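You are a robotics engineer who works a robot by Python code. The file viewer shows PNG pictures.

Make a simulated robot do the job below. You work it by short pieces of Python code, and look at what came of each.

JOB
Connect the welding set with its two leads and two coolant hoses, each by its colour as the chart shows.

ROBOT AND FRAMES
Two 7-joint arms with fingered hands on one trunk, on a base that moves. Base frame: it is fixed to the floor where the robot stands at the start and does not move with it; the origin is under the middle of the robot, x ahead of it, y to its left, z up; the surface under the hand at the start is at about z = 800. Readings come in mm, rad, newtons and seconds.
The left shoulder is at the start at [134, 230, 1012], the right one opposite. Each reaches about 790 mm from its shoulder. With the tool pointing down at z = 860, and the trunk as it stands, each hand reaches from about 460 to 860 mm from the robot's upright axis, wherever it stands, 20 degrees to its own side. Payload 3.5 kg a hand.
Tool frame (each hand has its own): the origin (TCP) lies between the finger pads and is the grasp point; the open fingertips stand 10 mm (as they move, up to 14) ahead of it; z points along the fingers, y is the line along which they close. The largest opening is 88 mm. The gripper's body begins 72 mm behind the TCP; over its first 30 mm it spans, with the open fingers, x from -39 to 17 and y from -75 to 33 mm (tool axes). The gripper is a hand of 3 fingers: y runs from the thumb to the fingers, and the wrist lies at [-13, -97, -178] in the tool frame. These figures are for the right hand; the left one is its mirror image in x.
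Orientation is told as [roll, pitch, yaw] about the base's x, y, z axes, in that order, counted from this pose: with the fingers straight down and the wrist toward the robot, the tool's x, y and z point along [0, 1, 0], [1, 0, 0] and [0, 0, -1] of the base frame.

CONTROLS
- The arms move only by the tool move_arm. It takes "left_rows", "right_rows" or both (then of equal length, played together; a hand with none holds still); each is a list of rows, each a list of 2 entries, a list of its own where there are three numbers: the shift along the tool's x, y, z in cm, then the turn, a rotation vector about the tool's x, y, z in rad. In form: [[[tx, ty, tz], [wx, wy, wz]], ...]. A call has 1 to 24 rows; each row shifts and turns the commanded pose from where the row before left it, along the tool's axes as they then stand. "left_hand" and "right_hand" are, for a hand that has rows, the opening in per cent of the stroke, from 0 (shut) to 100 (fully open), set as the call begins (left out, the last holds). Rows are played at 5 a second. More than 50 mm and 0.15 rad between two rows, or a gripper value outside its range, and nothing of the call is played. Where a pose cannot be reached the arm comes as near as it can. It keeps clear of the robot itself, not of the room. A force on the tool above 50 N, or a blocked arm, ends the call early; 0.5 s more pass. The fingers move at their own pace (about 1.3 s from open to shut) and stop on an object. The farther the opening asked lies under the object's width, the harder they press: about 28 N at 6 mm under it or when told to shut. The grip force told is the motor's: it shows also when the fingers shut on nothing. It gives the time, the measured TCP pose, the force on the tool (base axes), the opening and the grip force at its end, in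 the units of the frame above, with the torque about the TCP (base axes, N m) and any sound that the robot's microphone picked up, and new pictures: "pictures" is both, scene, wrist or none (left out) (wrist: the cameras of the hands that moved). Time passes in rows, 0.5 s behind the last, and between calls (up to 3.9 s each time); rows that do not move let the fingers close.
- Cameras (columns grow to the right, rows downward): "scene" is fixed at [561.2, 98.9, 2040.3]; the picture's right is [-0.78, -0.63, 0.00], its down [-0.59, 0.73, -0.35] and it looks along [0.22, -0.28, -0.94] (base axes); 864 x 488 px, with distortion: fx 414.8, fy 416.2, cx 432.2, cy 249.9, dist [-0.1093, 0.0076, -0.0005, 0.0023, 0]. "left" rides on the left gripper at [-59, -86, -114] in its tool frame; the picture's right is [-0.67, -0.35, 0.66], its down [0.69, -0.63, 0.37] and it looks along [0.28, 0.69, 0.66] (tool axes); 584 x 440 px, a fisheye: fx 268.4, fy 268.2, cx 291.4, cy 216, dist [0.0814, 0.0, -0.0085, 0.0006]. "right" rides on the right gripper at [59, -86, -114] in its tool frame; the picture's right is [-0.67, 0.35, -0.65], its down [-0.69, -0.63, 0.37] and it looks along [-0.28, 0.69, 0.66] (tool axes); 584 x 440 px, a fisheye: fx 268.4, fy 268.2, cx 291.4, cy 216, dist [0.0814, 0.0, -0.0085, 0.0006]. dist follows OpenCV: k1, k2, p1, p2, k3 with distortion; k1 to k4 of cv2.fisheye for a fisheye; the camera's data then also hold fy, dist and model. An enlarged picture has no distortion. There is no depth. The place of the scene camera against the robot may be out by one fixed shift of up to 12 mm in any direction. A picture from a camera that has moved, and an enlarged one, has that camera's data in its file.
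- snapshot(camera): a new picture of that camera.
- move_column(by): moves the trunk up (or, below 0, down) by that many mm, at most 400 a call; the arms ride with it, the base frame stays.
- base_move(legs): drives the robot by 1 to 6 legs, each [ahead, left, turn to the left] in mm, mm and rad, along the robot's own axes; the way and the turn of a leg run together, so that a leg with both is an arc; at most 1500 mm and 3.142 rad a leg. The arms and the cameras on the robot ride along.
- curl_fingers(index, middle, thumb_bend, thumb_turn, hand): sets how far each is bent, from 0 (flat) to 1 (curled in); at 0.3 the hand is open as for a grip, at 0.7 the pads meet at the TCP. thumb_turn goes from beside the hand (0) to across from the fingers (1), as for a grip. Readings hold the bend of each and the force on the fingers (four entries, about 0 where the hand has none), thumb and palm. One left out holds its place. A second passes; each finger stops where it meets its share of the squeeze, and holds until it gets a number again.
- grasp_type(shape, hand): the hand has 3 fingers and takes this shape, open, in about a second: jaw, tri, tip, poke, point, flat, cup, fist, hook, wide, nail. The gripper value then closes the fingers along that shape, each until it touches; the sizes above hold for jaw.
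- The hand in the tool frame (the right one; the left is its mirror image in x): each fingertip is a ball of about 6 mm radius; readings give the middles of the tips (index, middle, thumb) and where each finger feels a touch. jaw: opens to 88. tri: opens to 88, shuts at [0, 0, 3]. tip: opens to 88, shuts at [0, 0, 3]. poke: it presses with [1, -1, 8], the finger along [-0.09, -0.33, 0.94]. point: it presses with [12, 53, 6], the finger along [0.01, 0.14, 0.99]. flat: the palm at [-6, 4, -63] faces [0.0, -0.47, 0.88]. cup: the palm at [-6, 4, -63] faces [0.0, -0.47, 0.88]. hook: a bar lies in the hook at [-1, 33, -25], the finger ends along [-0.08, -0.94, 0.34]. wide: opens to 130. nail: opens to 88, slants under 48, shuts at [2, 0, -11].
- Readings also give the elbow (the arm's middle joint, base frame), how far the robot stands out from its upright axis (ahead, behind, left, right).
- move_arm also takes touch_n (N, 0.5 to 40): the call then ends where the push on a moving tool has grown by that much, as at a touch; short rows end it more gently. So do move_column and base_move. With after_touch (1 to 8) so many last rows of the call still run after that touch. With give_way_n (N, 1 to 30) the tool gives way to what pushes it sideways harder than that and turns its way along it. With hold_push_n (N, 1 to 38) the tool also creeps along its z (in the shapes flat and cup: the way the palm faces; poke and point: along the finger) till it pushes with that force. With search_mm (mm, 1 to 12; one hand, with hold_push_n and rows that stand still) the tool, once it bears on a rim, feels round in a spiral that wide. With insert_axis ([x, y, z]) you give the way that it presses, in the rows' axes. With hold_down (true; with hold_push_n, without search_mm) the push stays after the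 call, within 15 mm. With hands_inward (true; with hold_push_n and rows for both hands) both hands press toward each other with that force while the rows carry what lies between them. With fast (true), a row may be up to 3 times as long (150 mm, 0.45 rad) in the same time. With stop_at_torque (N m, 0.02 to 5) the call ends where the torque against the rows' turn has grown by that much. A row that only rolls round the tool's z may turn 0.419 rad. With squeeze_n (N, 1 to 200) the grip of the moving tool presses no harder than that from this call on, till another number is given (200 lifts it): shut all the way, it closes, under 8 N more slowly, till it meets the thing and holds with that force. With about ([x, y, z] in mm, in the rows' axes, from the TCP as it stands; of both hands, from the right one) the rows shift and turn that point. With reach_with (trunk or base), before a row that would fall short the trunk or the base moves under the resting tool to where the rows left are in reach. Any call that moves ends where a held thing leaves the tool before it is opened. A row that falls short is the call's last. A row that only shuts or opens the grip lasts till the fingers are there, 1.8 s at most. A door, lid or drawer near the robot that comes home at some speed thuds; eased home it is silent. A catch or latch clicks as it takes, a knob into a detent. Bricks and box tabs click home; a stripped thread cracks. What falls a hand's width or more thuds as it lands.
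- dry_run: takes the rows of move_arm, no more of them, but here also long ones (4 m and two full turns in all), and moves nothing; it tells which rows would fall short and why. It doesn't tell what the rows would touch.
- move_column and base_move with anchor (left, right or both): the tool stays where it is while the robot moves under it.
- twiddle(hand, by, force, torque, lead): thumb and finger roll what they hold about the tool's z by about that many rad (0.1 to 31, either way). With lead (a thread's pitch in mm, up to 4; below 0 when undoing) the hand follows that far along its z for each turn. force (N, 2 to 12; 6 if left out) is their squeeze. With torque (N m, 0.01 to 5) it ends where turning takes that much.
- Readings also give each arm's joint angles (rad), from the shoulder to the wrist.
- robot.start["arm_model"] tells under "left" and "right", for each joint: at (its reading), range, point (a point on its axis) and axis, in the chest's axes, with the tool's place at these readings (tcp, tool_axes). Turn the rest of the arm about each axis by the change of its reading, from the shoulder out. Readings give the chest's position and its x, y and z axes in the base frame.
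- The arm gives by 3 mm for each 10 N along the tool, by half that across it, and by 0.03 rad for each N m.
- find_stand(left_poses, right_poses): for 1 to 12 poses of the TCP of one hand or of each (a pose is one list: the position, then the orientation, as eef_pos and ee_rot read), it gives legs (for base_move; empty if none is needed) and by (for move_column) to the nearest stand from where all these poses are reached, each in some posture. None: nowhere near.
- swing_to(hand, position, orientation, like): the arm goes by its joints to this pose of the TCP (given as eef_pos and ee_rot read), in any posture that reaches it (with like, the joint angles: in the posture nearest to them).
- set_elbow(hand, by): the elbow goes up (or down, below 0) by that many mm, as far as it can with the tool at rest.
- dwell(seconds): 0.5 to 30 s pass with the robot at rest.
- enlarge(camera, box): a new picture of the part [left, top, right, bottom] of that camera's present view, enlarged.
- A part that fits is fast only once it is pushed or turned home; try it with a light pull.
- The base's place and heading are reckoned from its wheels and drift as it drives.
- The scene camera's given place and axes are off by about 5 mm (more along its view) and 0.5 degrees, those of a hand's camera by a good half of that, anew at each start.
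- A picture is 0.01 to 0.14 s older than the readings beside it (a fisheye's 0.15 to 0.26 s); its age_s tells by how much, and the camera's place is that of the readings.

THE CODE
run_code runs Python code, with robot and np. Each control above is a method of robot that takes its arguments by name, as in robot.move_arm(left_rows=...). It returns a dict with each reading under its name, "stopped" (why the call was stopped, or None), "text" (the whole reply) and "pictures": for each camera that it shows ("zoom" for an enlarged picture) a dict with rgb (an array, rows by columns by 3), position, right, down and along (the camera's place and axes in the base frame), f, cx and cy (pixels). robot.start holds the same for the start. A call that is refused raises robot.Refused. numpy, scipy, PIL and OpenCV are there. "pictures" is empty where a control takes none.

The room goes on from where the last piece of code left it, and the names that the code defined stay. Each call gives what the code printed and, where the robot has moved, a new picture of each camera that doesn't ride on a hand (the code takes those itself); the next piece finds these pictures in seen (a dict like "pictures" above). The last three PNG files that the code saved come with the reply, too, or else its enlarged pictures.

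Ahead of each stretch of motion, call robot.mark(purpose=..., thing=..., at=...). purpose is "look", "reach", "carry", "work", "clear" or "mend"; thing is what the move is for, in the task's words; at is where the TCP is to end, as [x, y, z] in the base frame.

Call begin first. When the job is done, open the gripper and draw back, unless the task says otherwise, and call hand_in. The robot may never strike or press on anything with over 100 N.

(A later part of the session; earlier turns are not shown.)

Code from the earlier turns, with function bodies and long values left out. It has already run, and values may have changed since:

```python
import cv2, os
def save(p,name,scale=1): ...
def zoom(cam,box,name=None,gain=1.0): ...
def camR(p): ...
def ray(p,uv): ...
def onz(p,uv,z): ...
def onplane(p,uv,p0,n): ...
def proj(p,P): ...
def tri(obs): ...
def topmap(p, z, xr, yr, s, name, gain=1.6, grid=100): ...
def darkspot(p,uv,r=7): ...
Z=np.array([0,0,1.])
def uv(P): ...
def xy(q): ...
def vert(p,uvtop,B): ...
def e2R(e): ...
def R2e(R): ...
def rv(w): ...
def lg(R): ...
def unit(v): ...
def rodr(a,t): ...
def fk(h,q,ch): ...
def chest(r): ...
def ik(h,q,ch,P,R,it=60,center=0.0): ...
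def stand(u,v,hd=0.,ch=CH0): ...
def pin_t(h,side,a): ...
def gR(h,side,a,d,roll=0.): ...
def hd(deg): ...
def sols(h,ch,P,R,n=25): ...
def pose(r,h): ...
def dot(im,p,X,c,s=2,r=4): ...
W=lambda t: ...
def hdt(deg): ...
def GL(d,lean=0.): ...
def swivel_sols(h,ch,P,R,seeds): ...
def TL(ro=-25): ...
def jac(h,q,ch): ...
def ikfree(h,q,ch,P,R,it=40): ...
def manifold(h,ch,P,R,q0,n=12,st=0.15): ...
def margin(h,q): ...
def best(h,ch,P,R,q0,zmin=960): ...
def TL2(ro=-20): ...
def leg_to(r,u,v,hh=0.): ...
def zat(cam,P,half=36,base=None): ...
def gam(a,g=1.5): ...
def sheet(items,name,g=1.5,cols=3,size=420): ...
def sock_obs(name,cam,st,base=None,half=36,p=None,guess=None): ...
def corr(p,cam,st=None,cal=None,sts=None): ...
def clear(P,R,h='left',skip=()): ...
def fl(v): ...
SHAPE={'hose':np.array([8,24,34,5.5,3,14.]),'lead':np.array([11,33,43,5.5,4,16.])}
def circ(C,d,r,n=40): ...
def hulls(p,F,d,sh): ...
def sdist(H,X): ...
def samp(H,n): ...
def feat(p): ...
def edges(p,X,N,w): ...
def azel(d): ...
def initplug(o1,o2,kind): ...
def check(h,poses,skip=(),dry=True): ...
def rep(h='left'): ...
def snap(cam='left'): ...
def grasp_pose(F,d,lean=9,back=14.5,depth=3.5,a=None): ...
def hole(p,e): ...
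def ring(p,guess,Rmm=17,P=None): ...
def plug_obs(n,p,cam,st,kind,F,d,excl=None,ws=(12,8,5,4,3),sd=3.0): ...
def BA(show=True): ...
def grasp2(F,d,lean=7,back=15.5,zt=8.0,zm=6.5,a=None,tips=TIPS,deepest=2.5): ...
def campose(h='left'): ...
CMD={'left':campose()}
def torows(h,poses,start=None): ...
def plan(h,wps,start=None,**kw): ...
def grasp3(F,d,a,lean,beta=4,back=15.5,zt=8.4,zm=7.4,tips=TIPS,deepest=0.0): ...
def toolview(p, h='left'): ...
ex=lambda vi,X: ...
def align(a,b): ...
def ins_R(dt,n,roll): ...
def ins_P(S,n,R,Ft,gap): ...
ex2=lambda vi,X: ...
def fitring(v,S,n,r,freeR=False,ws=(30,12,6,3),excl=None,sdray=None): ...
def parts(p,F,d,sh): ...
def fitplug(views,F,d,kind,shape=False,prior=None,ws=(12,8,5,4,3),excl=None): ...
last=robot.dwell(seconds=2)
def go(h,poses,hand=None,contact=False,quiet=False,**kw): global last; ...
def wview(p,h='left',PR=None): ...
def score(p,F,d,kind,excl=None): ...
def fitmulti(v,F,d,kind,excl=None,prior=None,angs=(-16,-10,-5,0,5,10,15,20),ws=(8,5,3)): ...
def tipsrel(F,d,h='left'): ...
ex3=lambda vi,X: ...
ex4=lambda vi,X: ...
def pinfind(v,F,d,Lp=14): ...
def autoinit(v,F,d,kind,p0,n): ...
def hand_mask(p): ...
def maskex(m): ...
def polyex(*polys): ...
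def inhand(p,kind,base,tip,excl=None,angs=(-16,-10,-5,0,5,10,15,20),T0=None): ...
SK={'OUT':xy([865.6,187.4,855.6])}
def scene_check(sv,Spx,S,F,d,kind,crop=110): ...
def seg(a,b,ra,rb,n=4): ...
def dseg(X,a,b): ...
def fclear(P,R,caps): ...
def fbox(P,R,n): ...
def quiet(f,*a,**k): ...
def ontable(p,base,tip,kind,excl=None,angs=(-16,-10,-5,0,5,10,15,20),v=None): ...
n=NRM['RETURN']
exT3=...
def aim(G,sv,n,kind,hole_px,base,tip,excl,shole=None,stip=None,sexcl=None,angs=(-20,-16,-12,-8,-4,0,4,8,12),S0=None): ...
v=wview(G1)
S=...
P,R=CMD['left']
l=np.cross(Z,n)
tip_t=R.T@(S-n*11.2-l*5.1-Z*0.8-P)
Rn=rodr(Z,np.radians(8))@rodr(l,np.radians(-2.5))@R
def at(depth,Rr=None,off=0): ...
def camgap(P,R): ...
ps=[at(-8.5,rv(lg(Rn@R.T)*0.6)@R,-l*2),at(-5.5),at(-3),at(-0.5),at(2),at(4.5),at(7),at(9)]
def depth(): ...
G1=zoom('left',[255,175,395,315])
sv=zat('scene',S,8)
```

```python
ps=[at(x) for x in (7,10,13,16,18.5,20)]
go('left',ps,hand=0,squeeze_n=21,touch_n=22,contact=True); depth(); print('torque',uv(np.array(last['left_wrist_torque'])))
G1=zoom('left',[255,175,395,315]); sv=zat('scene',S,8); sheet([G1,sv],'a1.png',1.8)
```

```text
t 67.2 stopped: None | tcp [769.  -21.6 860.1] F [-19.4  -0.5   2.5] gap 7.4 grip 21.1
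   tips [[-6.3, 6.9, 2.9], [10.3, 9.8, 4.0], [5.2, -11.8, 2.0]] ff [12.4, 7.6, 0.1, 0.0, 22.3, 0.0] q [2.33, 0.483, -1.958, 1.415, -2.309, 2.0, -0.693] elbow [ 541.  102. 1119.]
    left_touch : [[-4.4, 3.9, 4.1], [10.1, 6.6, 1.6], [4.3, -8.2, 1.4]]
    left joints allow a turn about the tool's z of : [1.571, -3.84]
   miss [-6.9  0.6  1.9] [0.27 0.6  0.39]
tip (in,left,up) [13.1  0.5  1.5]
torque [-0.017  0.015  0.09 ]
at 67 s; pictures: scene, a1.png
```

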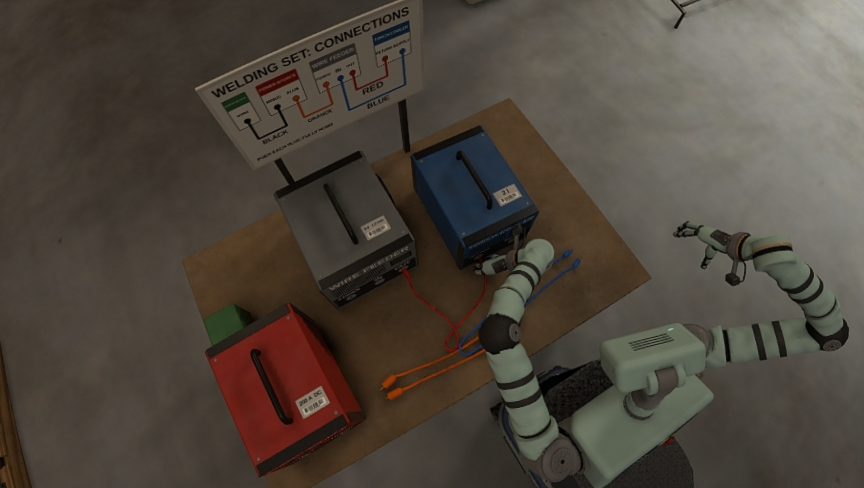

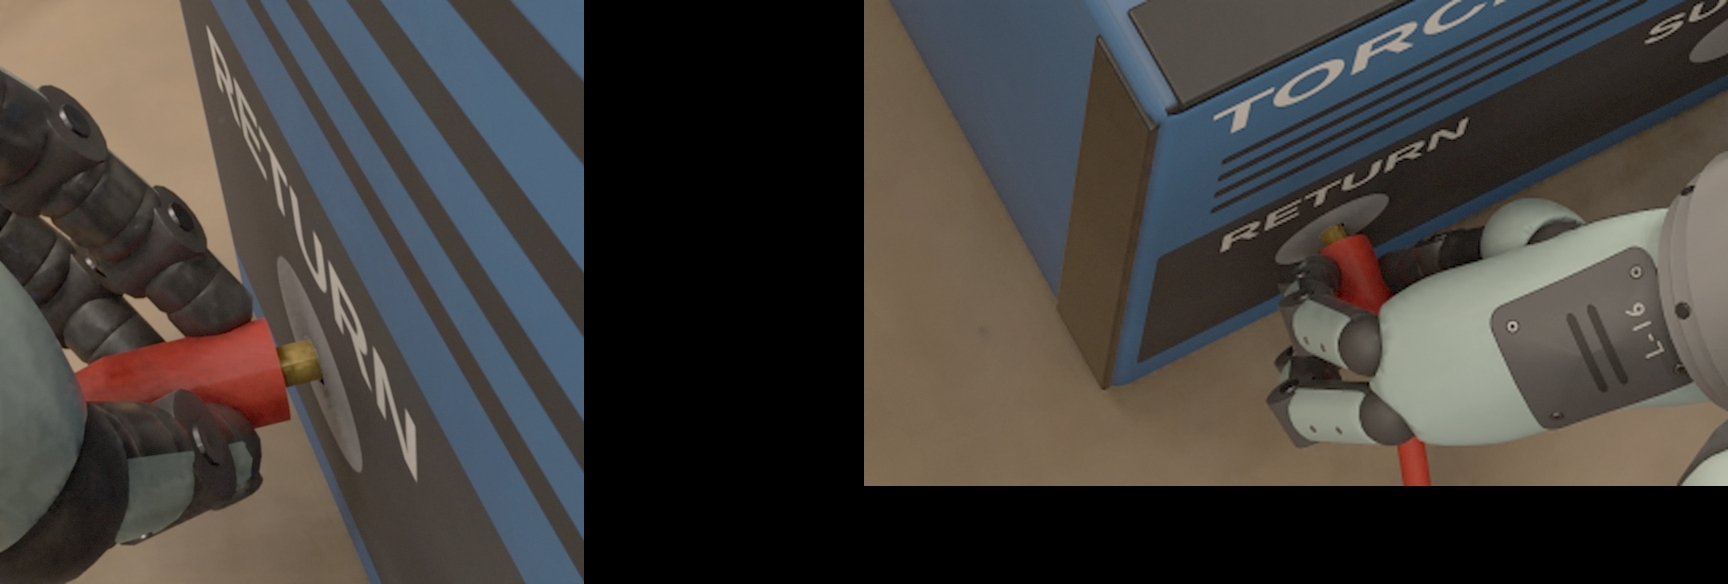

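```python
meas=CMD['left']; CMD['left']=at(20)
v=wview(G1,PR=meas); exq=polyex([(0,240),(55,330),(85,402),(170,402),(185,388),(250,425),(270,480),(250,584),(0,584)],[(150,280),(255,280),(255,322),(200,340)],[(312,300),(584,300),(584,420),(325,420)])
o=np.array(v['position']); S2,_,e=fitring(v,o+ray(v,(318,365))[0]*np.linalg.norm(S-o),n,16.08,ws=(8,5,3),excl=lambda X:(X[:,1]>325)&(X[:,1]<400)&(X[:,0]<320)); print(uv(S2),uv(S),e)
A=o+ray(v,(279,368))[0]*(np.linalg.norm(S2-o)-1); F,d,im=fitmulti(v,A,unit(S2-A),'hose',excl=exq,angs=(-14,-10,-6,-2,2))
print('face',uv(F-S2),'yaw,pitch',np.degrees([np.arcsin(d@l),np.arcsin(d[2])]))
vs=corr(sv,'scene'); vs['position']=vs['position']-(onplane(vs,(468,228),S2,vs['along'])-S2)
F2,d2,_,im2,e=fitplug([vs],S2-n*5.5,n,'hose',excl=polyex([(420,255),(478,255),(478,290),(500,315),(525,285),(520,250),(700,200),(700,486),(420,486)],[(440,200),(500,190),(500,222),(450,235)]),ws=(6,4,3),prior=lambda F_,d_:np.r_[(F_-S2+n*5.5)@vs['along']/0.2,(d_-n)@vs['along']/0.01]); print('scene',uv(F2-S2),np.degrees([np.arcsin(d2@l),np.arcsin(d2[2])]))
sheet([im,im2[0]],'a1.png',1.8)
```

```text
[785.353 -28.68  857.932] [785.101 -28.159 857.602] 0.17058594832367602
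scores [(-14, 81, 0.08), (-10, 80, 0.07), (-6, 83, 0.07), (-2, 86, 0.08), (2, 100, 0.08)]
face [-4.736  4.491 -4.821] yaw,pitch [-9.036  3.361]
scene [-5.192  1.171 -0.066] [-5.604  0.873]
at 67 s; pictures: a1.png
```

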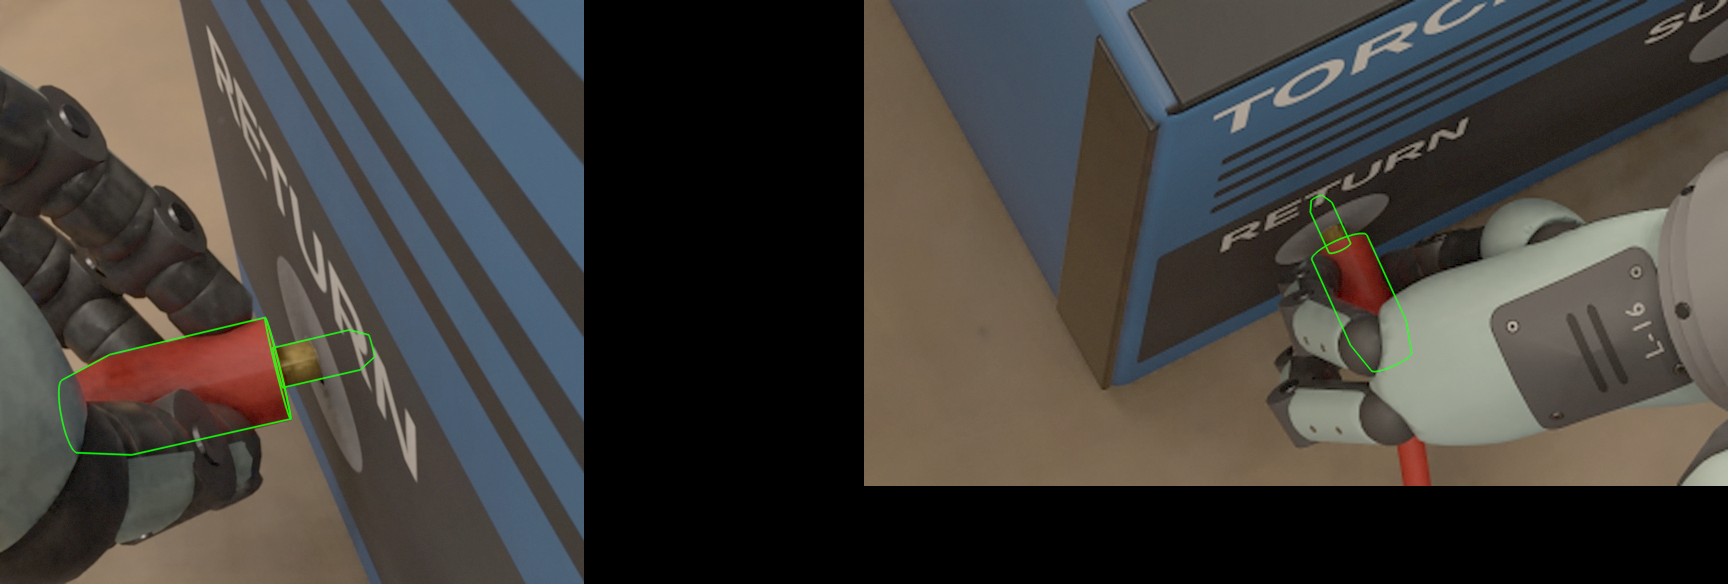

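```python
off=-l*2.0-Z*1.0
ps=[at(20,off=off),at(21.5,off=off),at(23,off=off)]
go('left',ps,hand=0,squeeze_n=26,contact=True); CMD['left']=ps[-1]; depth(); print('torque',uv(np.array(last['left_wrist_torque'])))
G1=zoom('left',[255,175,395,315]); sv=zat('scene',S,8); sheet([G1,sv],'a1.png',1.8)
```

```text
t 68.1 stopped: None | tcp [770.3 -22.5 860.3] F [-22.1   4.7   2.9] gap 6.8 grip 25.8
   tips [[-3.9, 6.6, 2.7], [7.8, 11.4, 4.3], [5.9, -10.7, 0.9]] ff [19.1, 10.1, 0.0, 0.1, 24.5, 0.0] q [2.328, 0.473, -1.96, 1.395, -2.306, 2.002, -0.7] elbow [ 543.  104. 1120.]
    left_touch : [[-2.7, 4.9, 3.7], [8.2, 7.7, 2.8], [5.5, -6.8, 1.9]]
    left joints allow a turn about the tool's z of : [1.571, -3.84]
   miss [-7.9  2.4  2.8] [0.33 0.58 0.68]
tip (in,left,up) [15.1  0.3  1.4]
torque [-0.006 -0.013  0.14 ]
at 68 s; pictures: scene, a1.png
```

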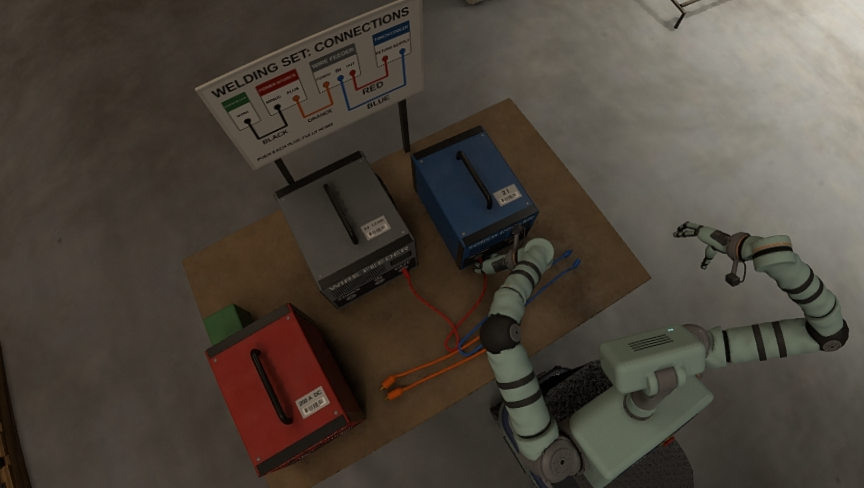

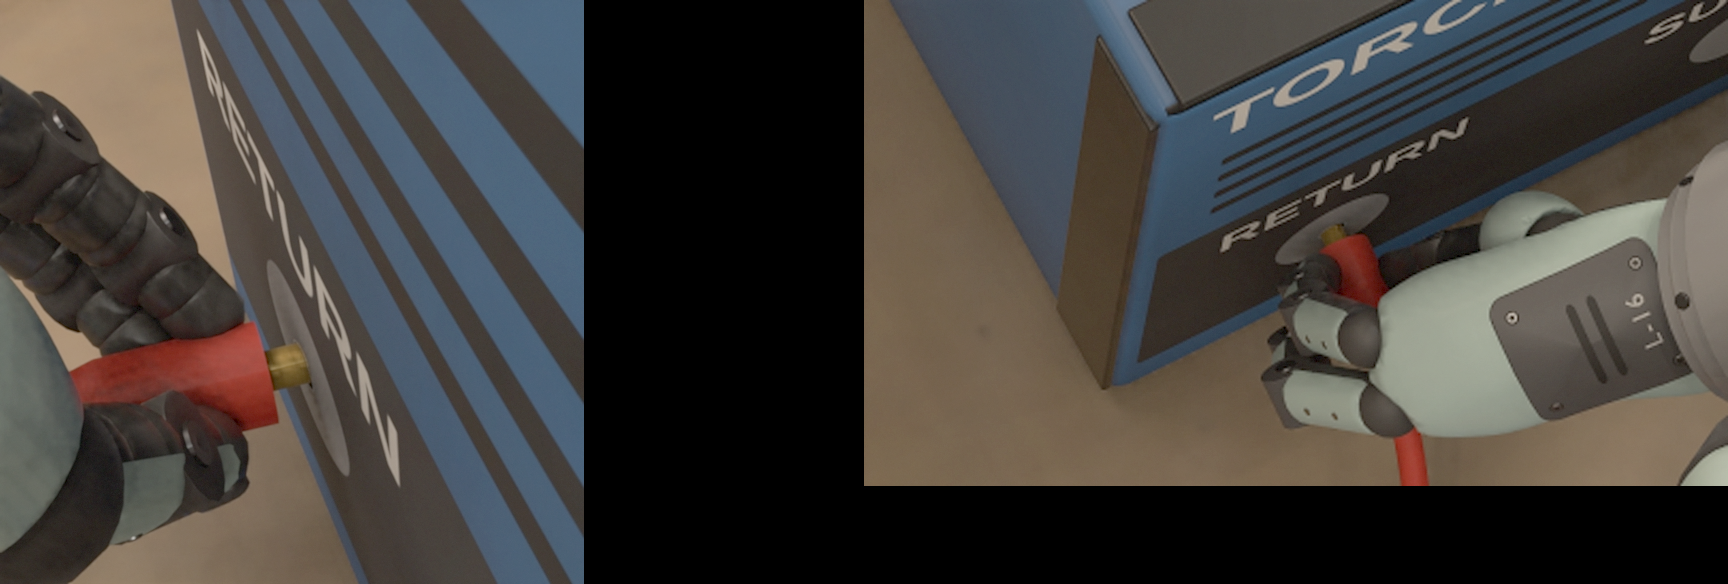

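```python
off=-l*2.8-Z*1.2
ps=[at(19,off=off),at(15,off=off),at(14,off=off)]
go('left',ps,hand=0,squeeze_n=14,contact=True); CMD['left']=ps[-1]; depth(); print('torque',uv(np.array(last['left_wrist_torque'])))
G1=zoom('left',[255,175,395,315]); sv=zat('scene',S,8); sheet([G1,sv],'a1.png',1.8)
```

```text
t 69.1 stopped: None | tcp [768.8 -24.5 860. ] F [-5.4  3.1  3.6] gap 7.7 grip 14.5
   tips [[-4.7, 7.9, 3.3], [9.6, 10.8, 3.3], [4.5, -10.7, 1.8]] ff [12.0, 6.4, 0.0, 0.1, 14.8, 0.0] q [2.335, 0.483, -1.958, 1.429, -2.313, 2.004, -0.675] elbow [ 541.  101. 1122.]
    left_touch : [[-3.7, 4.7, 3.7], [8.2, 7.6, 3.1], [3.6, -8.1, 2.0]]
    left joints allow a turn about the tool's z of : [1.571, -3.665]
   miss [-0.8  1.5  2.4] [0.18 0.15 0.39]
tip (in,left,up) [13.2 -1.2  1. ]
torque [-0.002 -0.022  0.06 ]
at 69 s; pictures: scene, a1.png
```

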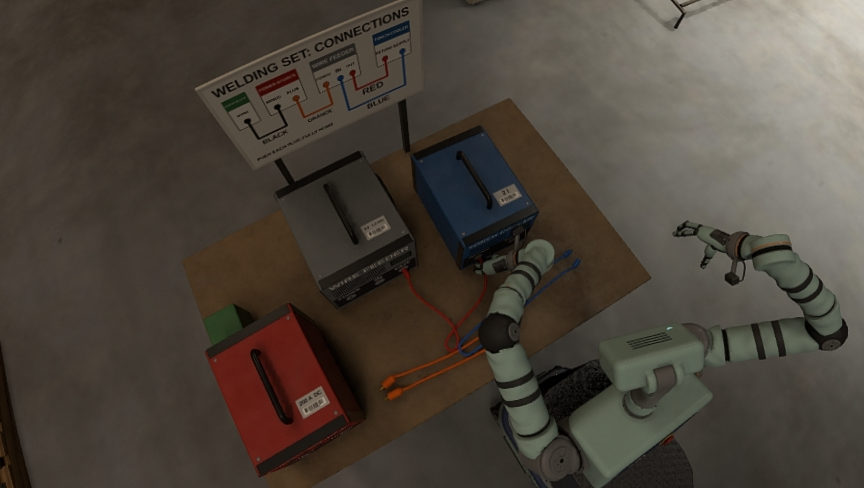

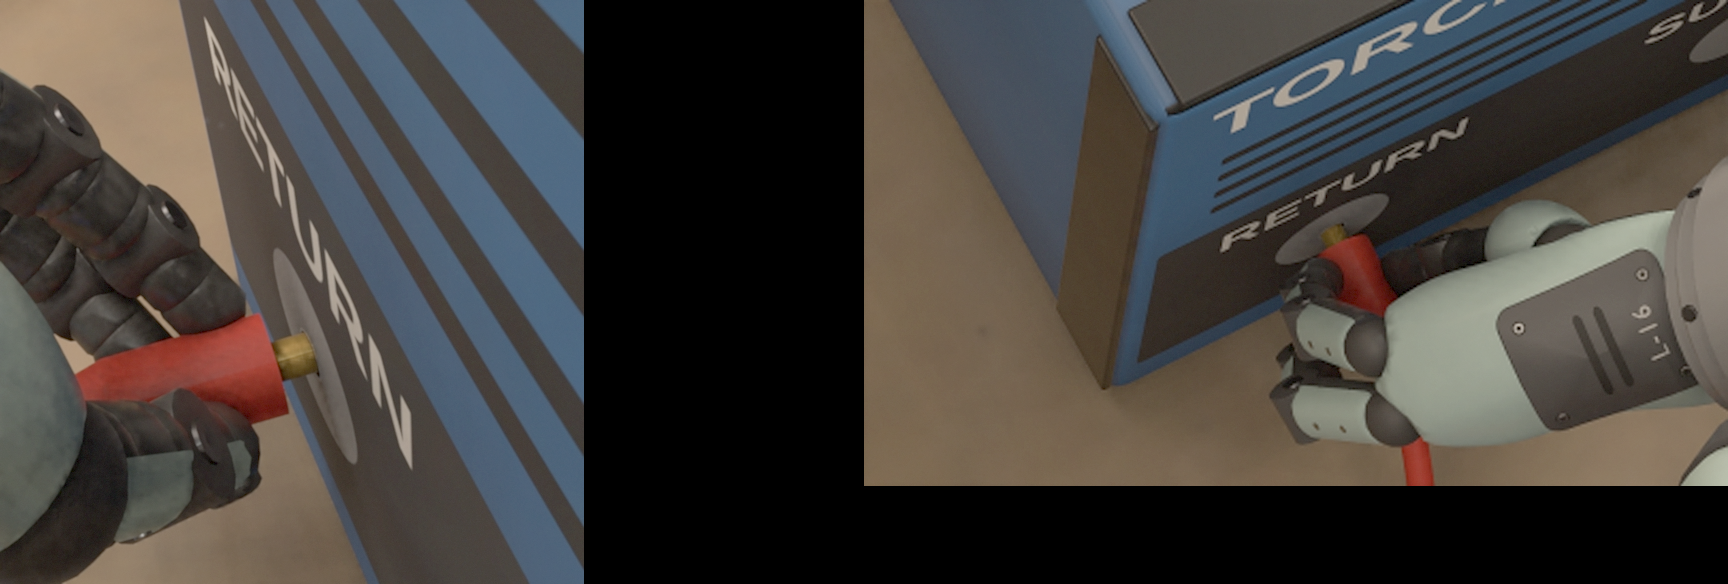

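```python
RR=16.35
def seated(G,sv,S0,n,kind,hole,shole,out,excl,sexcl):
    Pm=(campose()[0]+pose(last,'left')[0])/2; v=wview(G,PR=(Pm,pose(last,'left')[1])); o=np.array(v['position']); l=np.cross(Z,n)
    S2,_,e=fitring(v,o+ray(v,hole)[0]*np.linalg.norm(S0-o),n,RR,ws=(8,5,3),excl=lambda X:(np.abs(X[:,1]-hole[1])<45)&(X[:,0]<hole[0]))
    vs=corr(sv,'scene'); vs['position']=vs['position']-(onplane(vs,shole,S2,vs['along'])-S2)
    F,d,_,ims,e=fitplug([v,vs],S2-n*out,n,kind,excl=lambda vi,X:(excl if vi==0 else sexcl)(0,X),ws=(10,7,5,3,3),prior=lambda F_,d_:np.array([(F_+d_*out-S2)@l,(F_+d_*out-S2)[2]])/0.15)
    print('socket',uv(S2).round(1),'face (ahead,left,up)',np.array([(F-S2)@n,(F-S2)@l,(F-S2)[2]]).round(1),'yaw,pitch',np.degrees([np.arcsin(d@l),np.arcsin(d[2])]).round(1),'err',round(e,2))
    sheet(ims,'a1.png',1.8); return S2,F,d
exq=polyex([(0,240),(55,330),(85,402),(170,402),(185,388),(250,425),(270,480),(250,584),(0,584)],[(150,280),(250,280),(250,320),(200,340)],[(308,300),(584,300),(584,420),(325,420)])
sx=polyex([(420,255),(478,255),(478,290),(500,315),(525,285),(520,250),(700,200),(700,486),(420,486)],[(440,170),(500,170),(500,222),(450,235)])
S2,F,d=seated(G1,sv,S,n,'hose',(313,355),(468,228),5.5,exq,sx)
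```

```text
socket [785.8 -27.5 855.1] face (ahead,left,up) [-5.8  0.8  0.1] yaw,pitch [-3.7  0.8] err 0.07
at 69 s; pictures: a1.png
```

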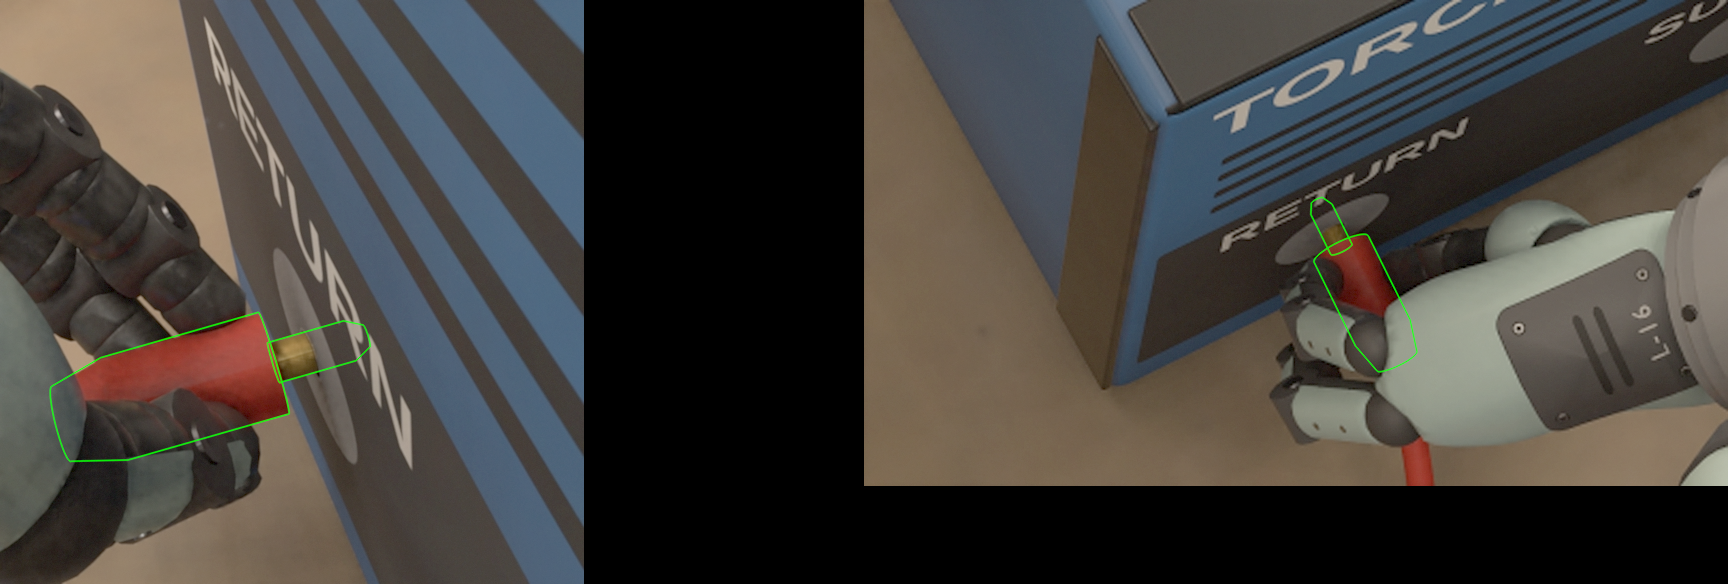

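```python
S=S2; SK['RETURN']=S
def grip_air(F,d,a,roll,beta,back,depth=3.3,yoff=-1.2):
    up=unit(Z-d*(d@Z)); dh=rodr(up,-np.radians(beta))@d; R=gR('left',1,np.radians(a),dh,np.radians(roll)); pt=R.T@dh; nn=R@np.array([pt[2],0,-pt[0]])
    return F-d*back-nn*depth-R[:,1]*yoff,R
P,R=CMD['left']; print('now',uv(P),np.degrees(np.arctan2(*(R.T@n)[[2,0]]*[1,-1])),np.degrees(np.arcsin((R.T@n)[1])))
Pg,Rg=grip_air(S-n*5.8,n,31,0,-5,19.5); print(uv(Pg),'cam gap at home',camgap(Pg+n*10,Rg))
ps=[(P+l*1.2+Z*0.8-n*0.8,R),(P+l*1.2+Z*0.8-n*0.8,R),((P+Pg)/2,rv(lg(Rg@R.T)*0.5)@R),(Pg,Rg)]
go('left',ps,hand=25,contact=True)
G1=zoom('left',[255,175,395,315]); sv=zat('scene',S,8); sheet([G1,sv],'a1.png',1.8)
```

```text
now [769.34  -25.593 857.087] 32.78245798846626 -5.556946336020919
[760.493 -25.057 858.394] cam gap at home 4.9
t 70.4 stopped: None | tcp [760.  -24.7 858.4] F [ 0.3 -0.3  0.1] gap 22.5 grip 0.1
   tips [[-5.4, 17.5, 4.1], [8.6, 17.0, 2.7], [0.7, -18.5, 2.1]] ff [0.0, 0.0, 0.0, 0.1, 0.1, 0.0] q [2.346, 0.499, -1.953, 1.464, -2.297, 2.005, -0.689] elbow [ 539.  109. 1126.]
    left joints allow a turn about the tool's z of : [1.571, -3.84]
   miss [-0.1  0.1  0.2] [ 0.49  0.01 -0.09]
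at 70 s; pictures: scene, a1.png
```

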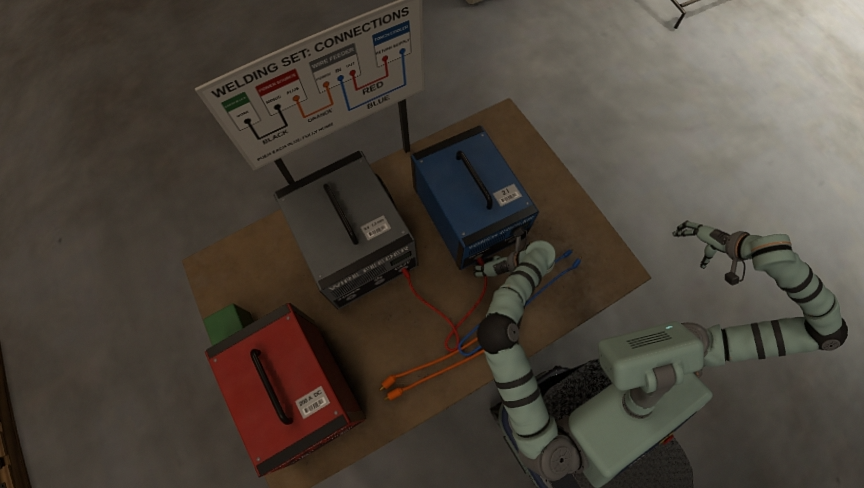

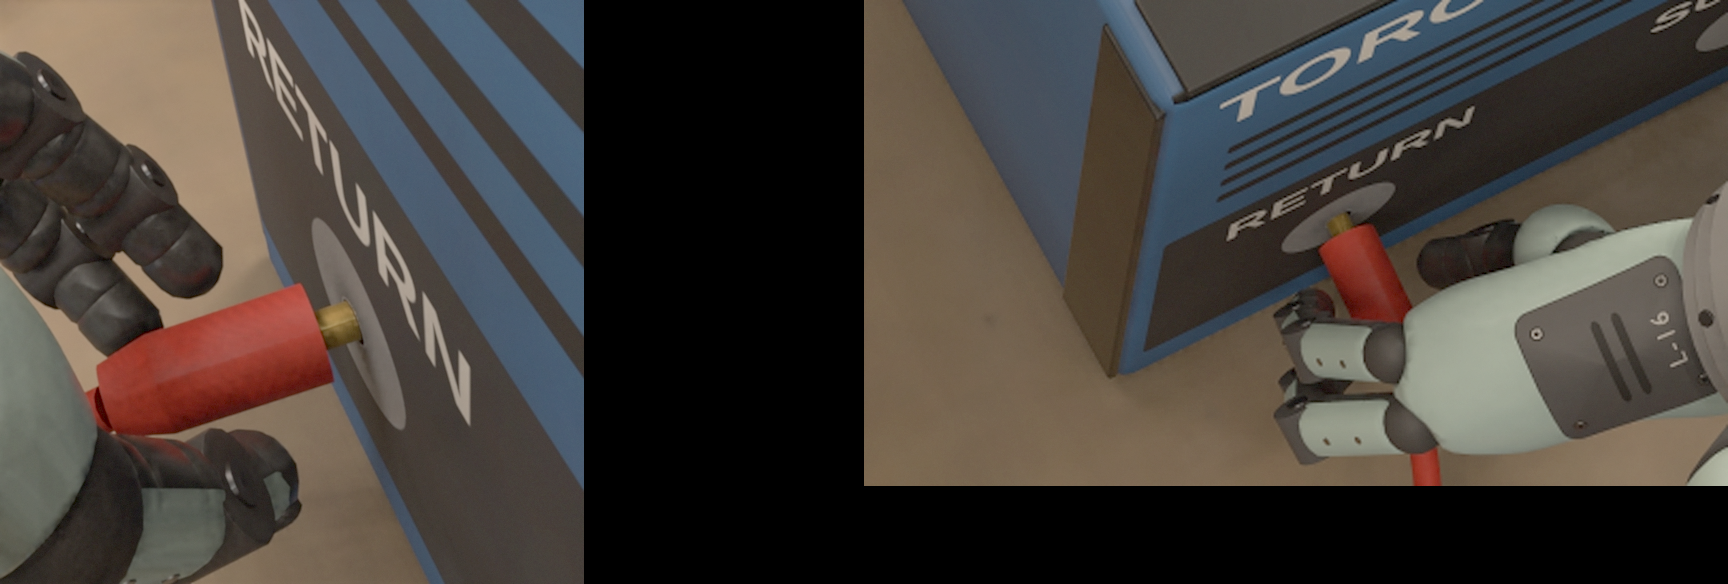

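```python
go('left',[CMD['left']]*3,hand=0,squeeze_n=20,contact=True); print('torque',uv(np.array(last['left_wrist_torque'])), uv(np.array(last['left_mean force'])))
G1=zoom('left',[255,175,395,315]); sheet([G1],'a1.png',1.8)
```

```text
t 71.7 stopped: None | tcp [760.1 -24.3 858.6] F [0.2 1.4 1.1] gap 7.2 grip 19.9
   tips [[-4.6, 8.9, 3.5], [9.3, 11.4, 3.0], [0.0, -11.3, 1.6]] ff [14.3, 6.9, 0.0, 0.0, 18.1, 0.1] q [2.346, 0.497, -1.953, 1.464, -2.297, 2.005, -0.691] elbow [ 539.  109. 1126.]
    left_mean force : [0.34, 0.76, 0.73]
    left_touch : [[-3.5, 6.2, 4.0], [7.7, 8.5, 3.1], [-0.3, -7.8, 3.3]]
    right_mean force : [-0.03, -0.04, 0.12]
    left joints allow a turn about the tool's z of : [1.571, -3.84]
   miss [0.  0.5 0.4] [ 0.49  0.01 -0.09]
torque [ 0.074 -0.025 -0.05 ] [0.041 0.832 0.73 ]
at 72 s; pictures: scene, a1.png
```

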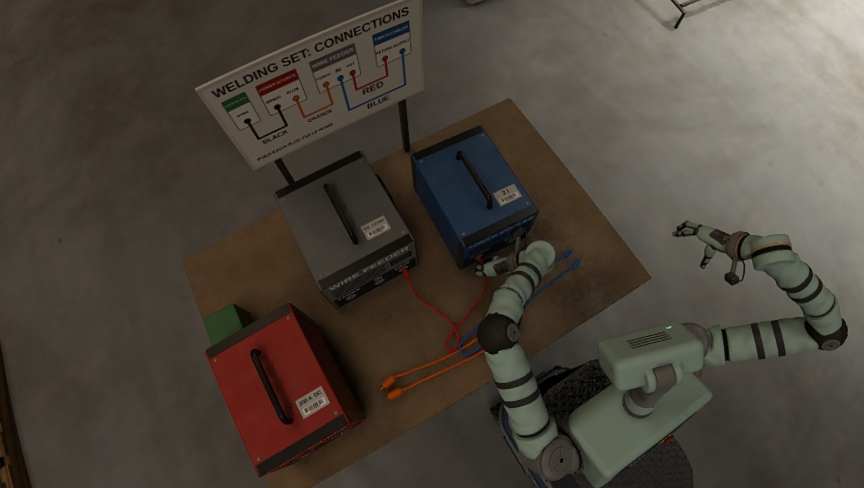

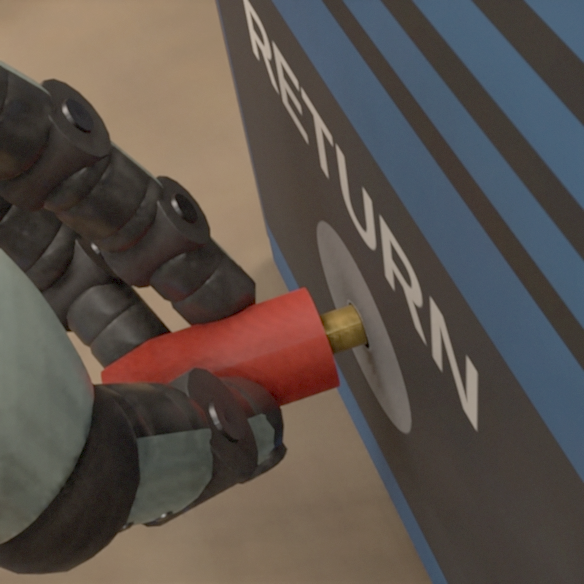

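```python
P0,R=CMD['left']; Pz=P0.copy()
def push(x,P0=P0,R=R): return (P0+n*x-Z*0.08*x,R)
ps=[push(x) for x in (3,6,9,12,14.5,17)]
go('left',ps,hand=0,squeeze_n=28,touch_n=30,contact=True)
if not last['stopped']: CMD['left']=ps[-1]
print('moved',uv((campose()[0]+pose(last,'left')[0])/2-Pz).round(1),'torque',uv(np.array(last['left_wrist_torque'])))
G1=zoom('left',[255,175,395,315]); sv=zat('scene',S,8); sheet([G1,sv],'a1.png',1.8)
```

```text
t 73.4 stopped: None | tcp [767.8 -25.  861. ] F [-29.    3.7   4.4] gap 6.1 grip 28.1
   tips [[-4.7, 8.1, 3.6], [10.8, 13.3, 4.0], [5.1, -8.5, 1.5]] ff [18.2, 10.9, 0.0, 0.0, 28.1, 0.0] q [2.332, 0.476, -1.958, 1.391, -2.285, 1.995, -0.731] elbow [ 540.  104. 1120.]
    left_touch : [[-3.7, 6.4, 5.6], [10.8, 9.7, 2.9], [5.3, -5.7, 1.9]]
    left joints allow a turn about the tool's z of : [1.571, -3.84]
   miss [-9.6  1.6  3.6] [0.49 0.38 0.37]
moved [7.4 0.8 2.2] torque [0.012 0.08  0.15 ]
at 73 s; pictures: scene, a1.png
```

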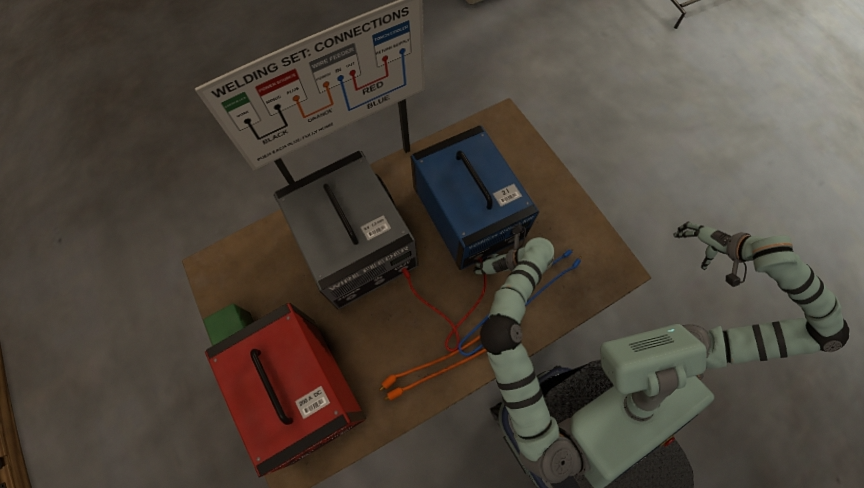

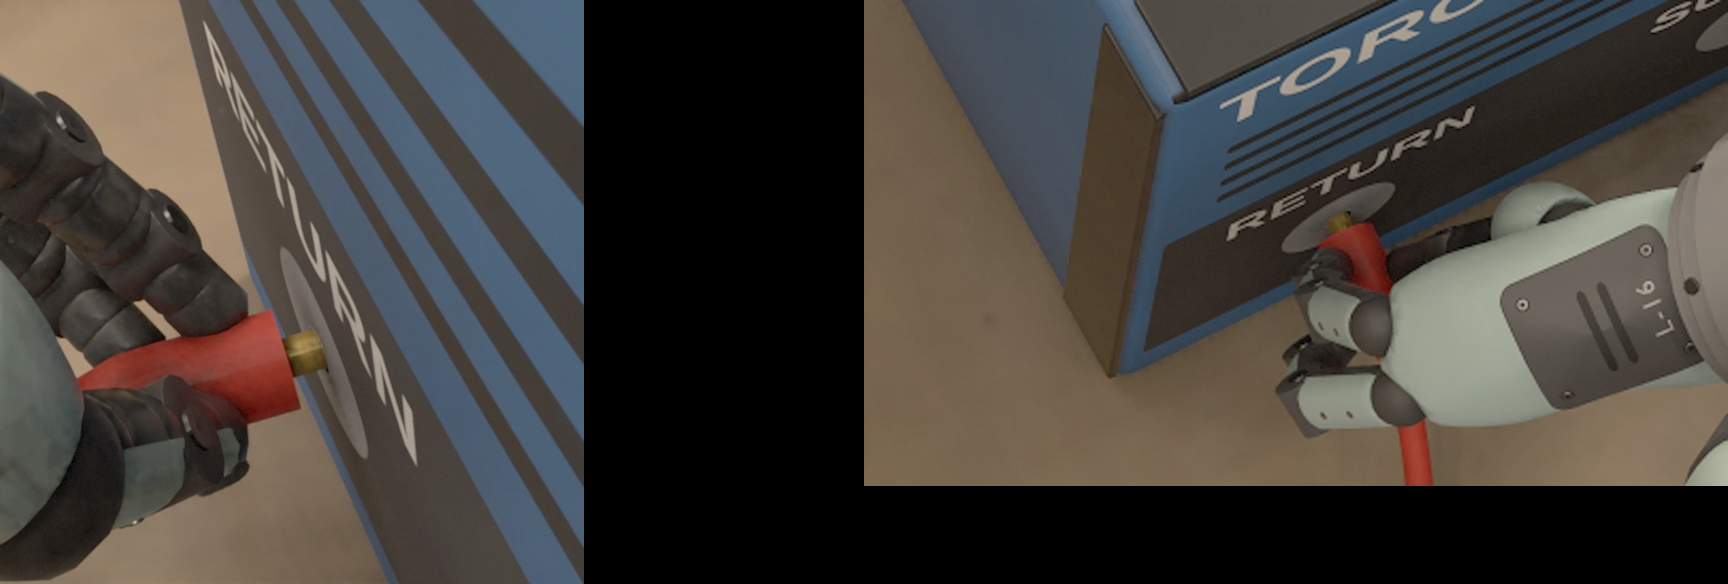

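```python
P,R=CMD['left']; C=S+n*9   # commanded pose stands about 9 mm past the real one
def swing(yaw,pitch,ahead=0,P=P,R=R,C=C):
    Q=rodr(Z,np.radians(yaw))@rodr(l,np.radians(-pitch)); return (C+Q@(P-C)+n*ahead,Q@R)
ps=[swing(2.5,2.5,-1),swing(5,4.5,-1),swing(7,6,-1)]; print(uv(ps[-1][0]-P),camgap(ps[-1][0]-n*3.5,ps[-1][1]))
go('left',ps,contact=True)
if not last['stopped']: CMD['left']=ps[-1]
print('moved',uv((campose()[0]+pose(last,'left')[0])/2-Pz).round(1),'torque',uv(np.array(last['left_wrist_torque'])))
G1=zoom('left',[255,175,395,315]); sv=zat('scene',S,8); sheet([G1,sv],'a1.png',1.8)
```

```text
[-1.227 -2.085 -1.83 ] 5.3
t 74.4 stopped: None | tcp [768.6 -26.4 860.6] F [-23.8   5.1   9.1] gap 6.4 grip 27.8
   tips [[-4.6, 7.7, 2.7], [11.0, 13.8, 4.3], [5.7, -8.3, 1.1]] ff [19.8, 11.8, 0.1, 0.0, 27.6, 0.0] q [2.328, 0.421, -1.979, 1.351, -2.309, 2.058, -0.602] elbow [ 542.   89. 1116.]
    left_touch : [[-3.2, 5.9, 5.3], [10.6, 11.4, 3.1], [5.4, -4.6, 2.3]]
    left joints allow a turn about the tool's z of : [1.571, -3.491]
   miss [-8.4  1.8  5. ] [0.38 0.65 0.61]
moved [ 7.4 -1.1  1.8] torque [0.045 0.05  0.14 ]
at 74 s; pictures: scene, a1.png
```

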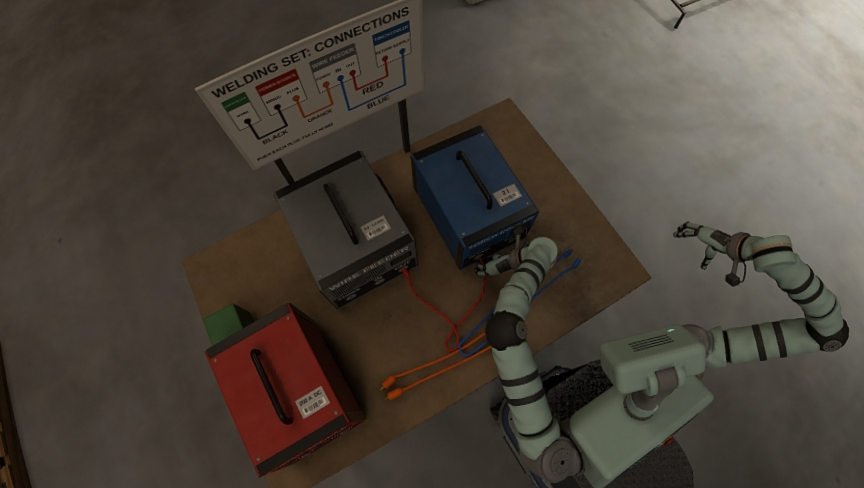

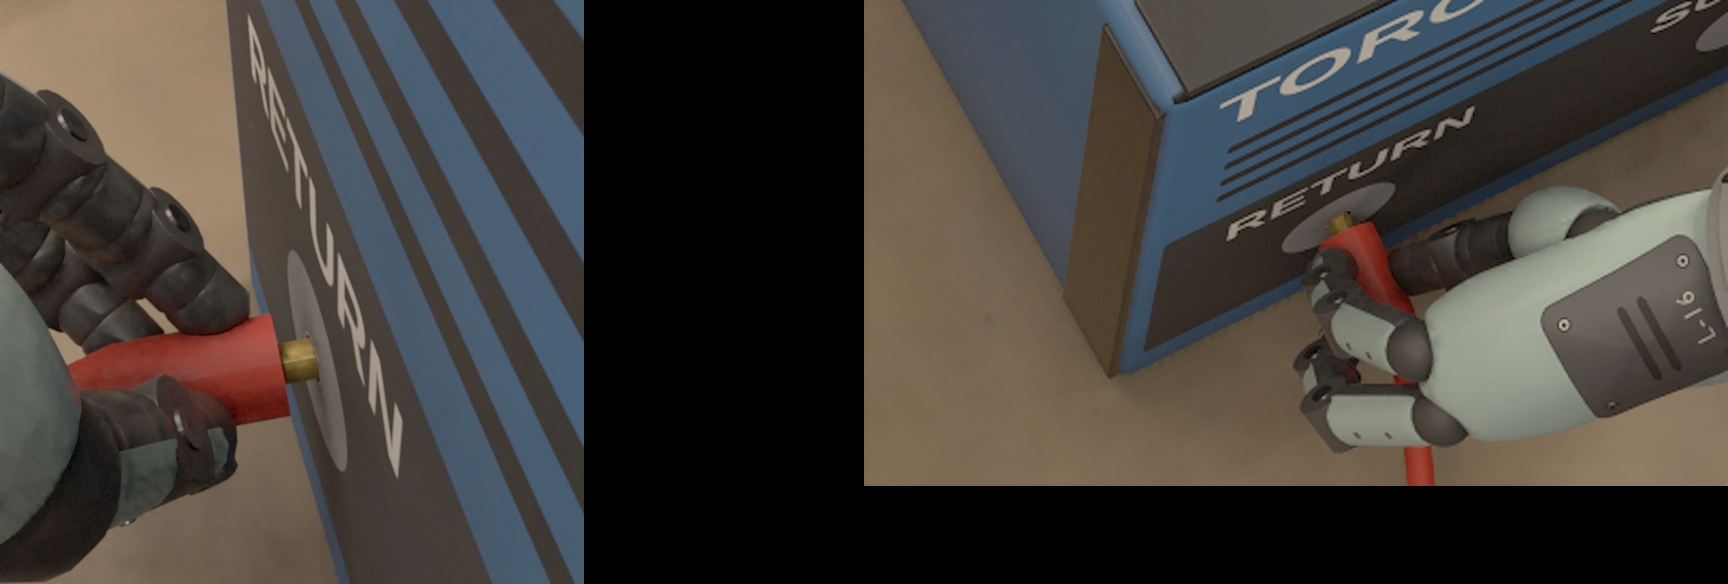

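```python
exq=polyex([(0,240),(50,330),(80,392),(155,392),(170,375),(235,418),(245,470),(230,584),(0,584)],[(150,280),(252,280),(252,320),(200,342)],[(312,300),(584,300),(584,420),(322,420)])
sx=polyex([(420,245),(490,245),(495,285),(510,320),(535,290),(525,245),(700,200),(700,486),(420,486)],[(440,160),(500,160),(500,212),(450,225)])
S3,F,d=seated(G1,sv,S,n,'hose',(315,360),(474,218),5.3,exq,sx)
zz=zoom('left',[315,245,345,275]); so=zat('scene',SK['OUT'],8); sheet([zz,so],'a2.png',1.8)
```

```text
socket [785.6 -29.  857.4] face (ahead,left,up) [-4.9  0.5 -0. ] yaw,pitch [-2.8  3.7] err 0.09
at 74 s; pictures: a1.png, a2.png
```

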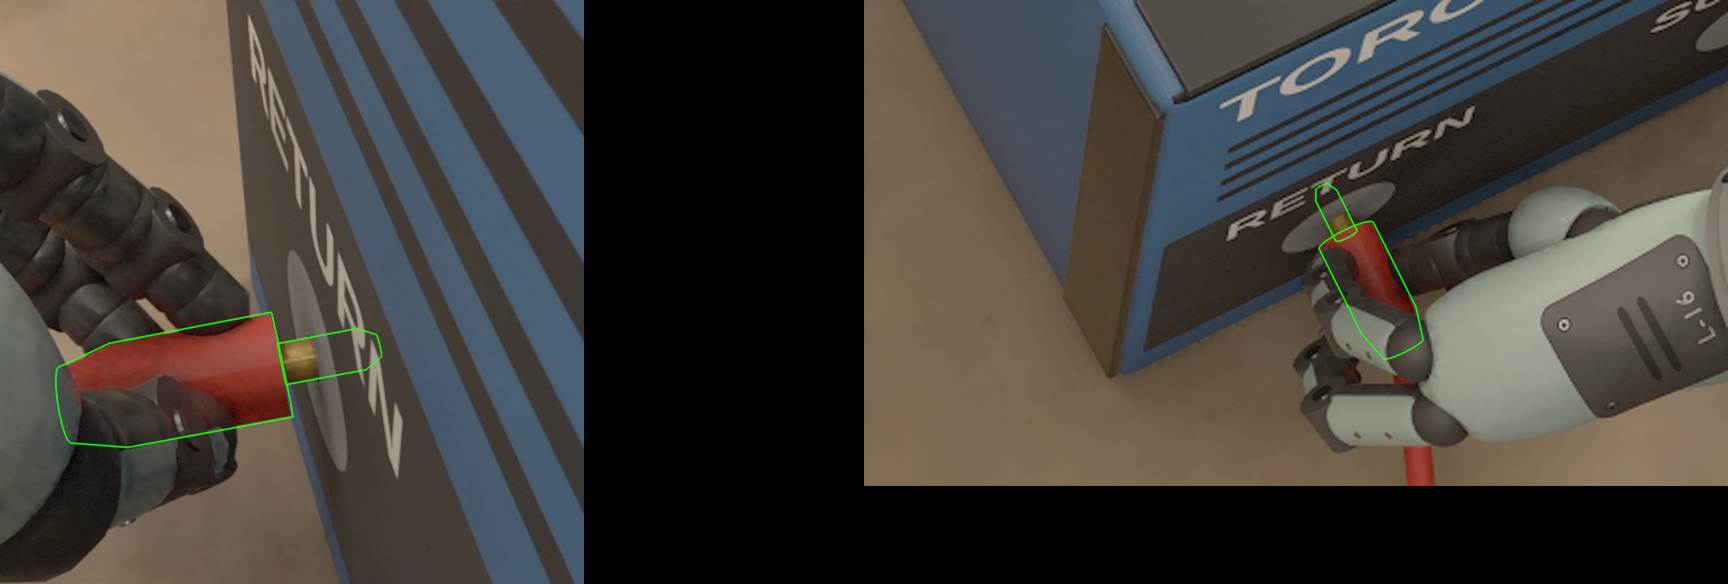

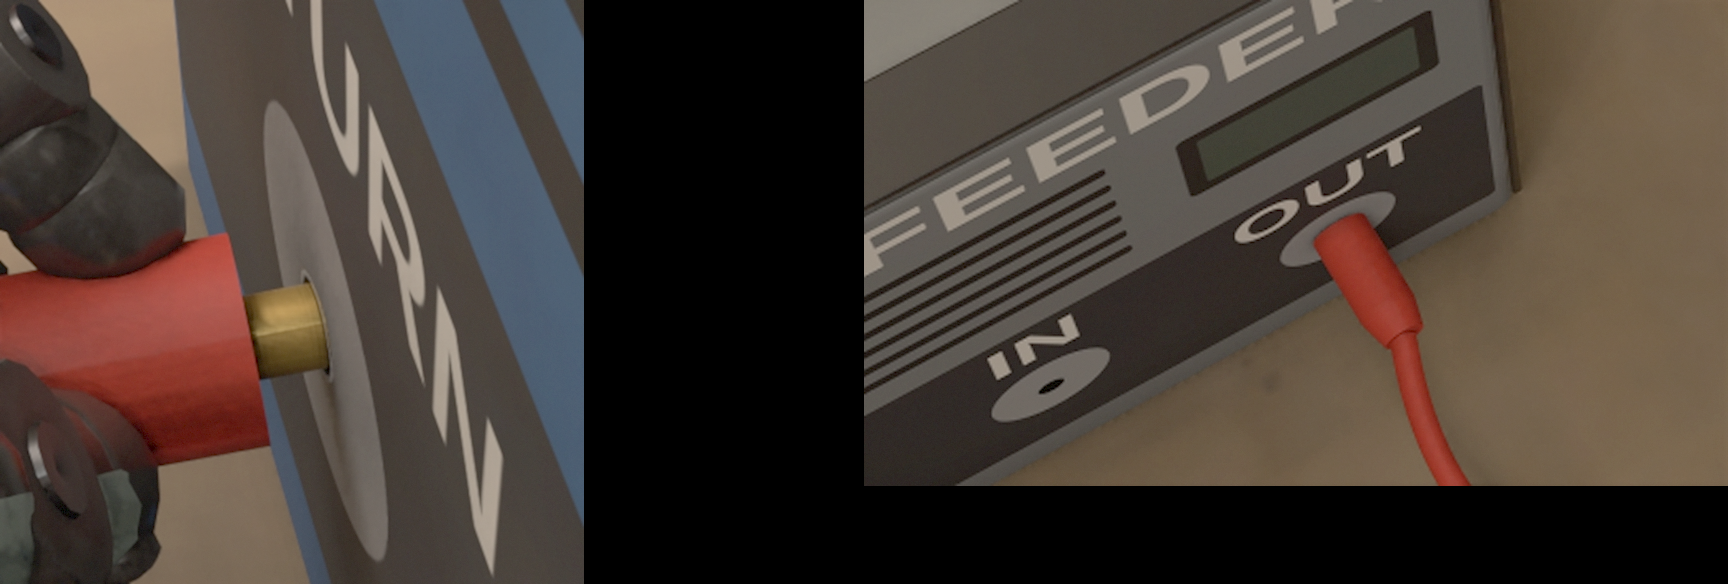

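```python
P,R=CMD['left']
ps=[(P+n*a-l*r+Z*u_,R) for a,r,u_ in [(0.8,1,2.3),(1.8,2.5,2.3),(2.6,3.5,3.2),(3,4,1.8),(3,2.8,2.3)]]
go('left',ps,contact=True)
if not last['stopped']: CMD['left']=ps[-1]
print('moved',uv((campose()[0]+pose(last,'left')[0])/2-Pz).round(1),'torque',uv(np.array(last['left_wrist_torque'])))
G1=zoom('left',[255,175,395,315]); sv=zat('scene',S,8); sheet([G1,sv],'a1.png',1.8)
```

```text
t 75.5 stopped: None | tcp [772.7 -28.  861.3] F [-18.9   9.7   5.5] gap 6.3 grip 28.1
   tips [[-5.4, 7.9, 4.2], [11.0, 13.8, 4.3], [5.1, -8.7, 1.3]] ff [21.0, 12.1, 0.2, 0.1, 23.6, 0.0] q [2.328, 0.407, -1.983, 1.319, -2.306, 2.058, -0.616] elbow [ 540.   83. 1112.]
    left_touch : [[-3.5, 6.6, 4.2], [11.5, 10.8, 2.9], [4.9, -3.1, 2.3]]
    left joints allow a turn about the tool's z of : [1.571, -3.491]
    heard : snap
   miss [-7.3  3.   3.7] [0.23 0.5  0.73]
moved [11.3 -2.8  2.8] torque [0.056 0.076 0.19 ]
at 76 s; pictures: scene, a1.png
```

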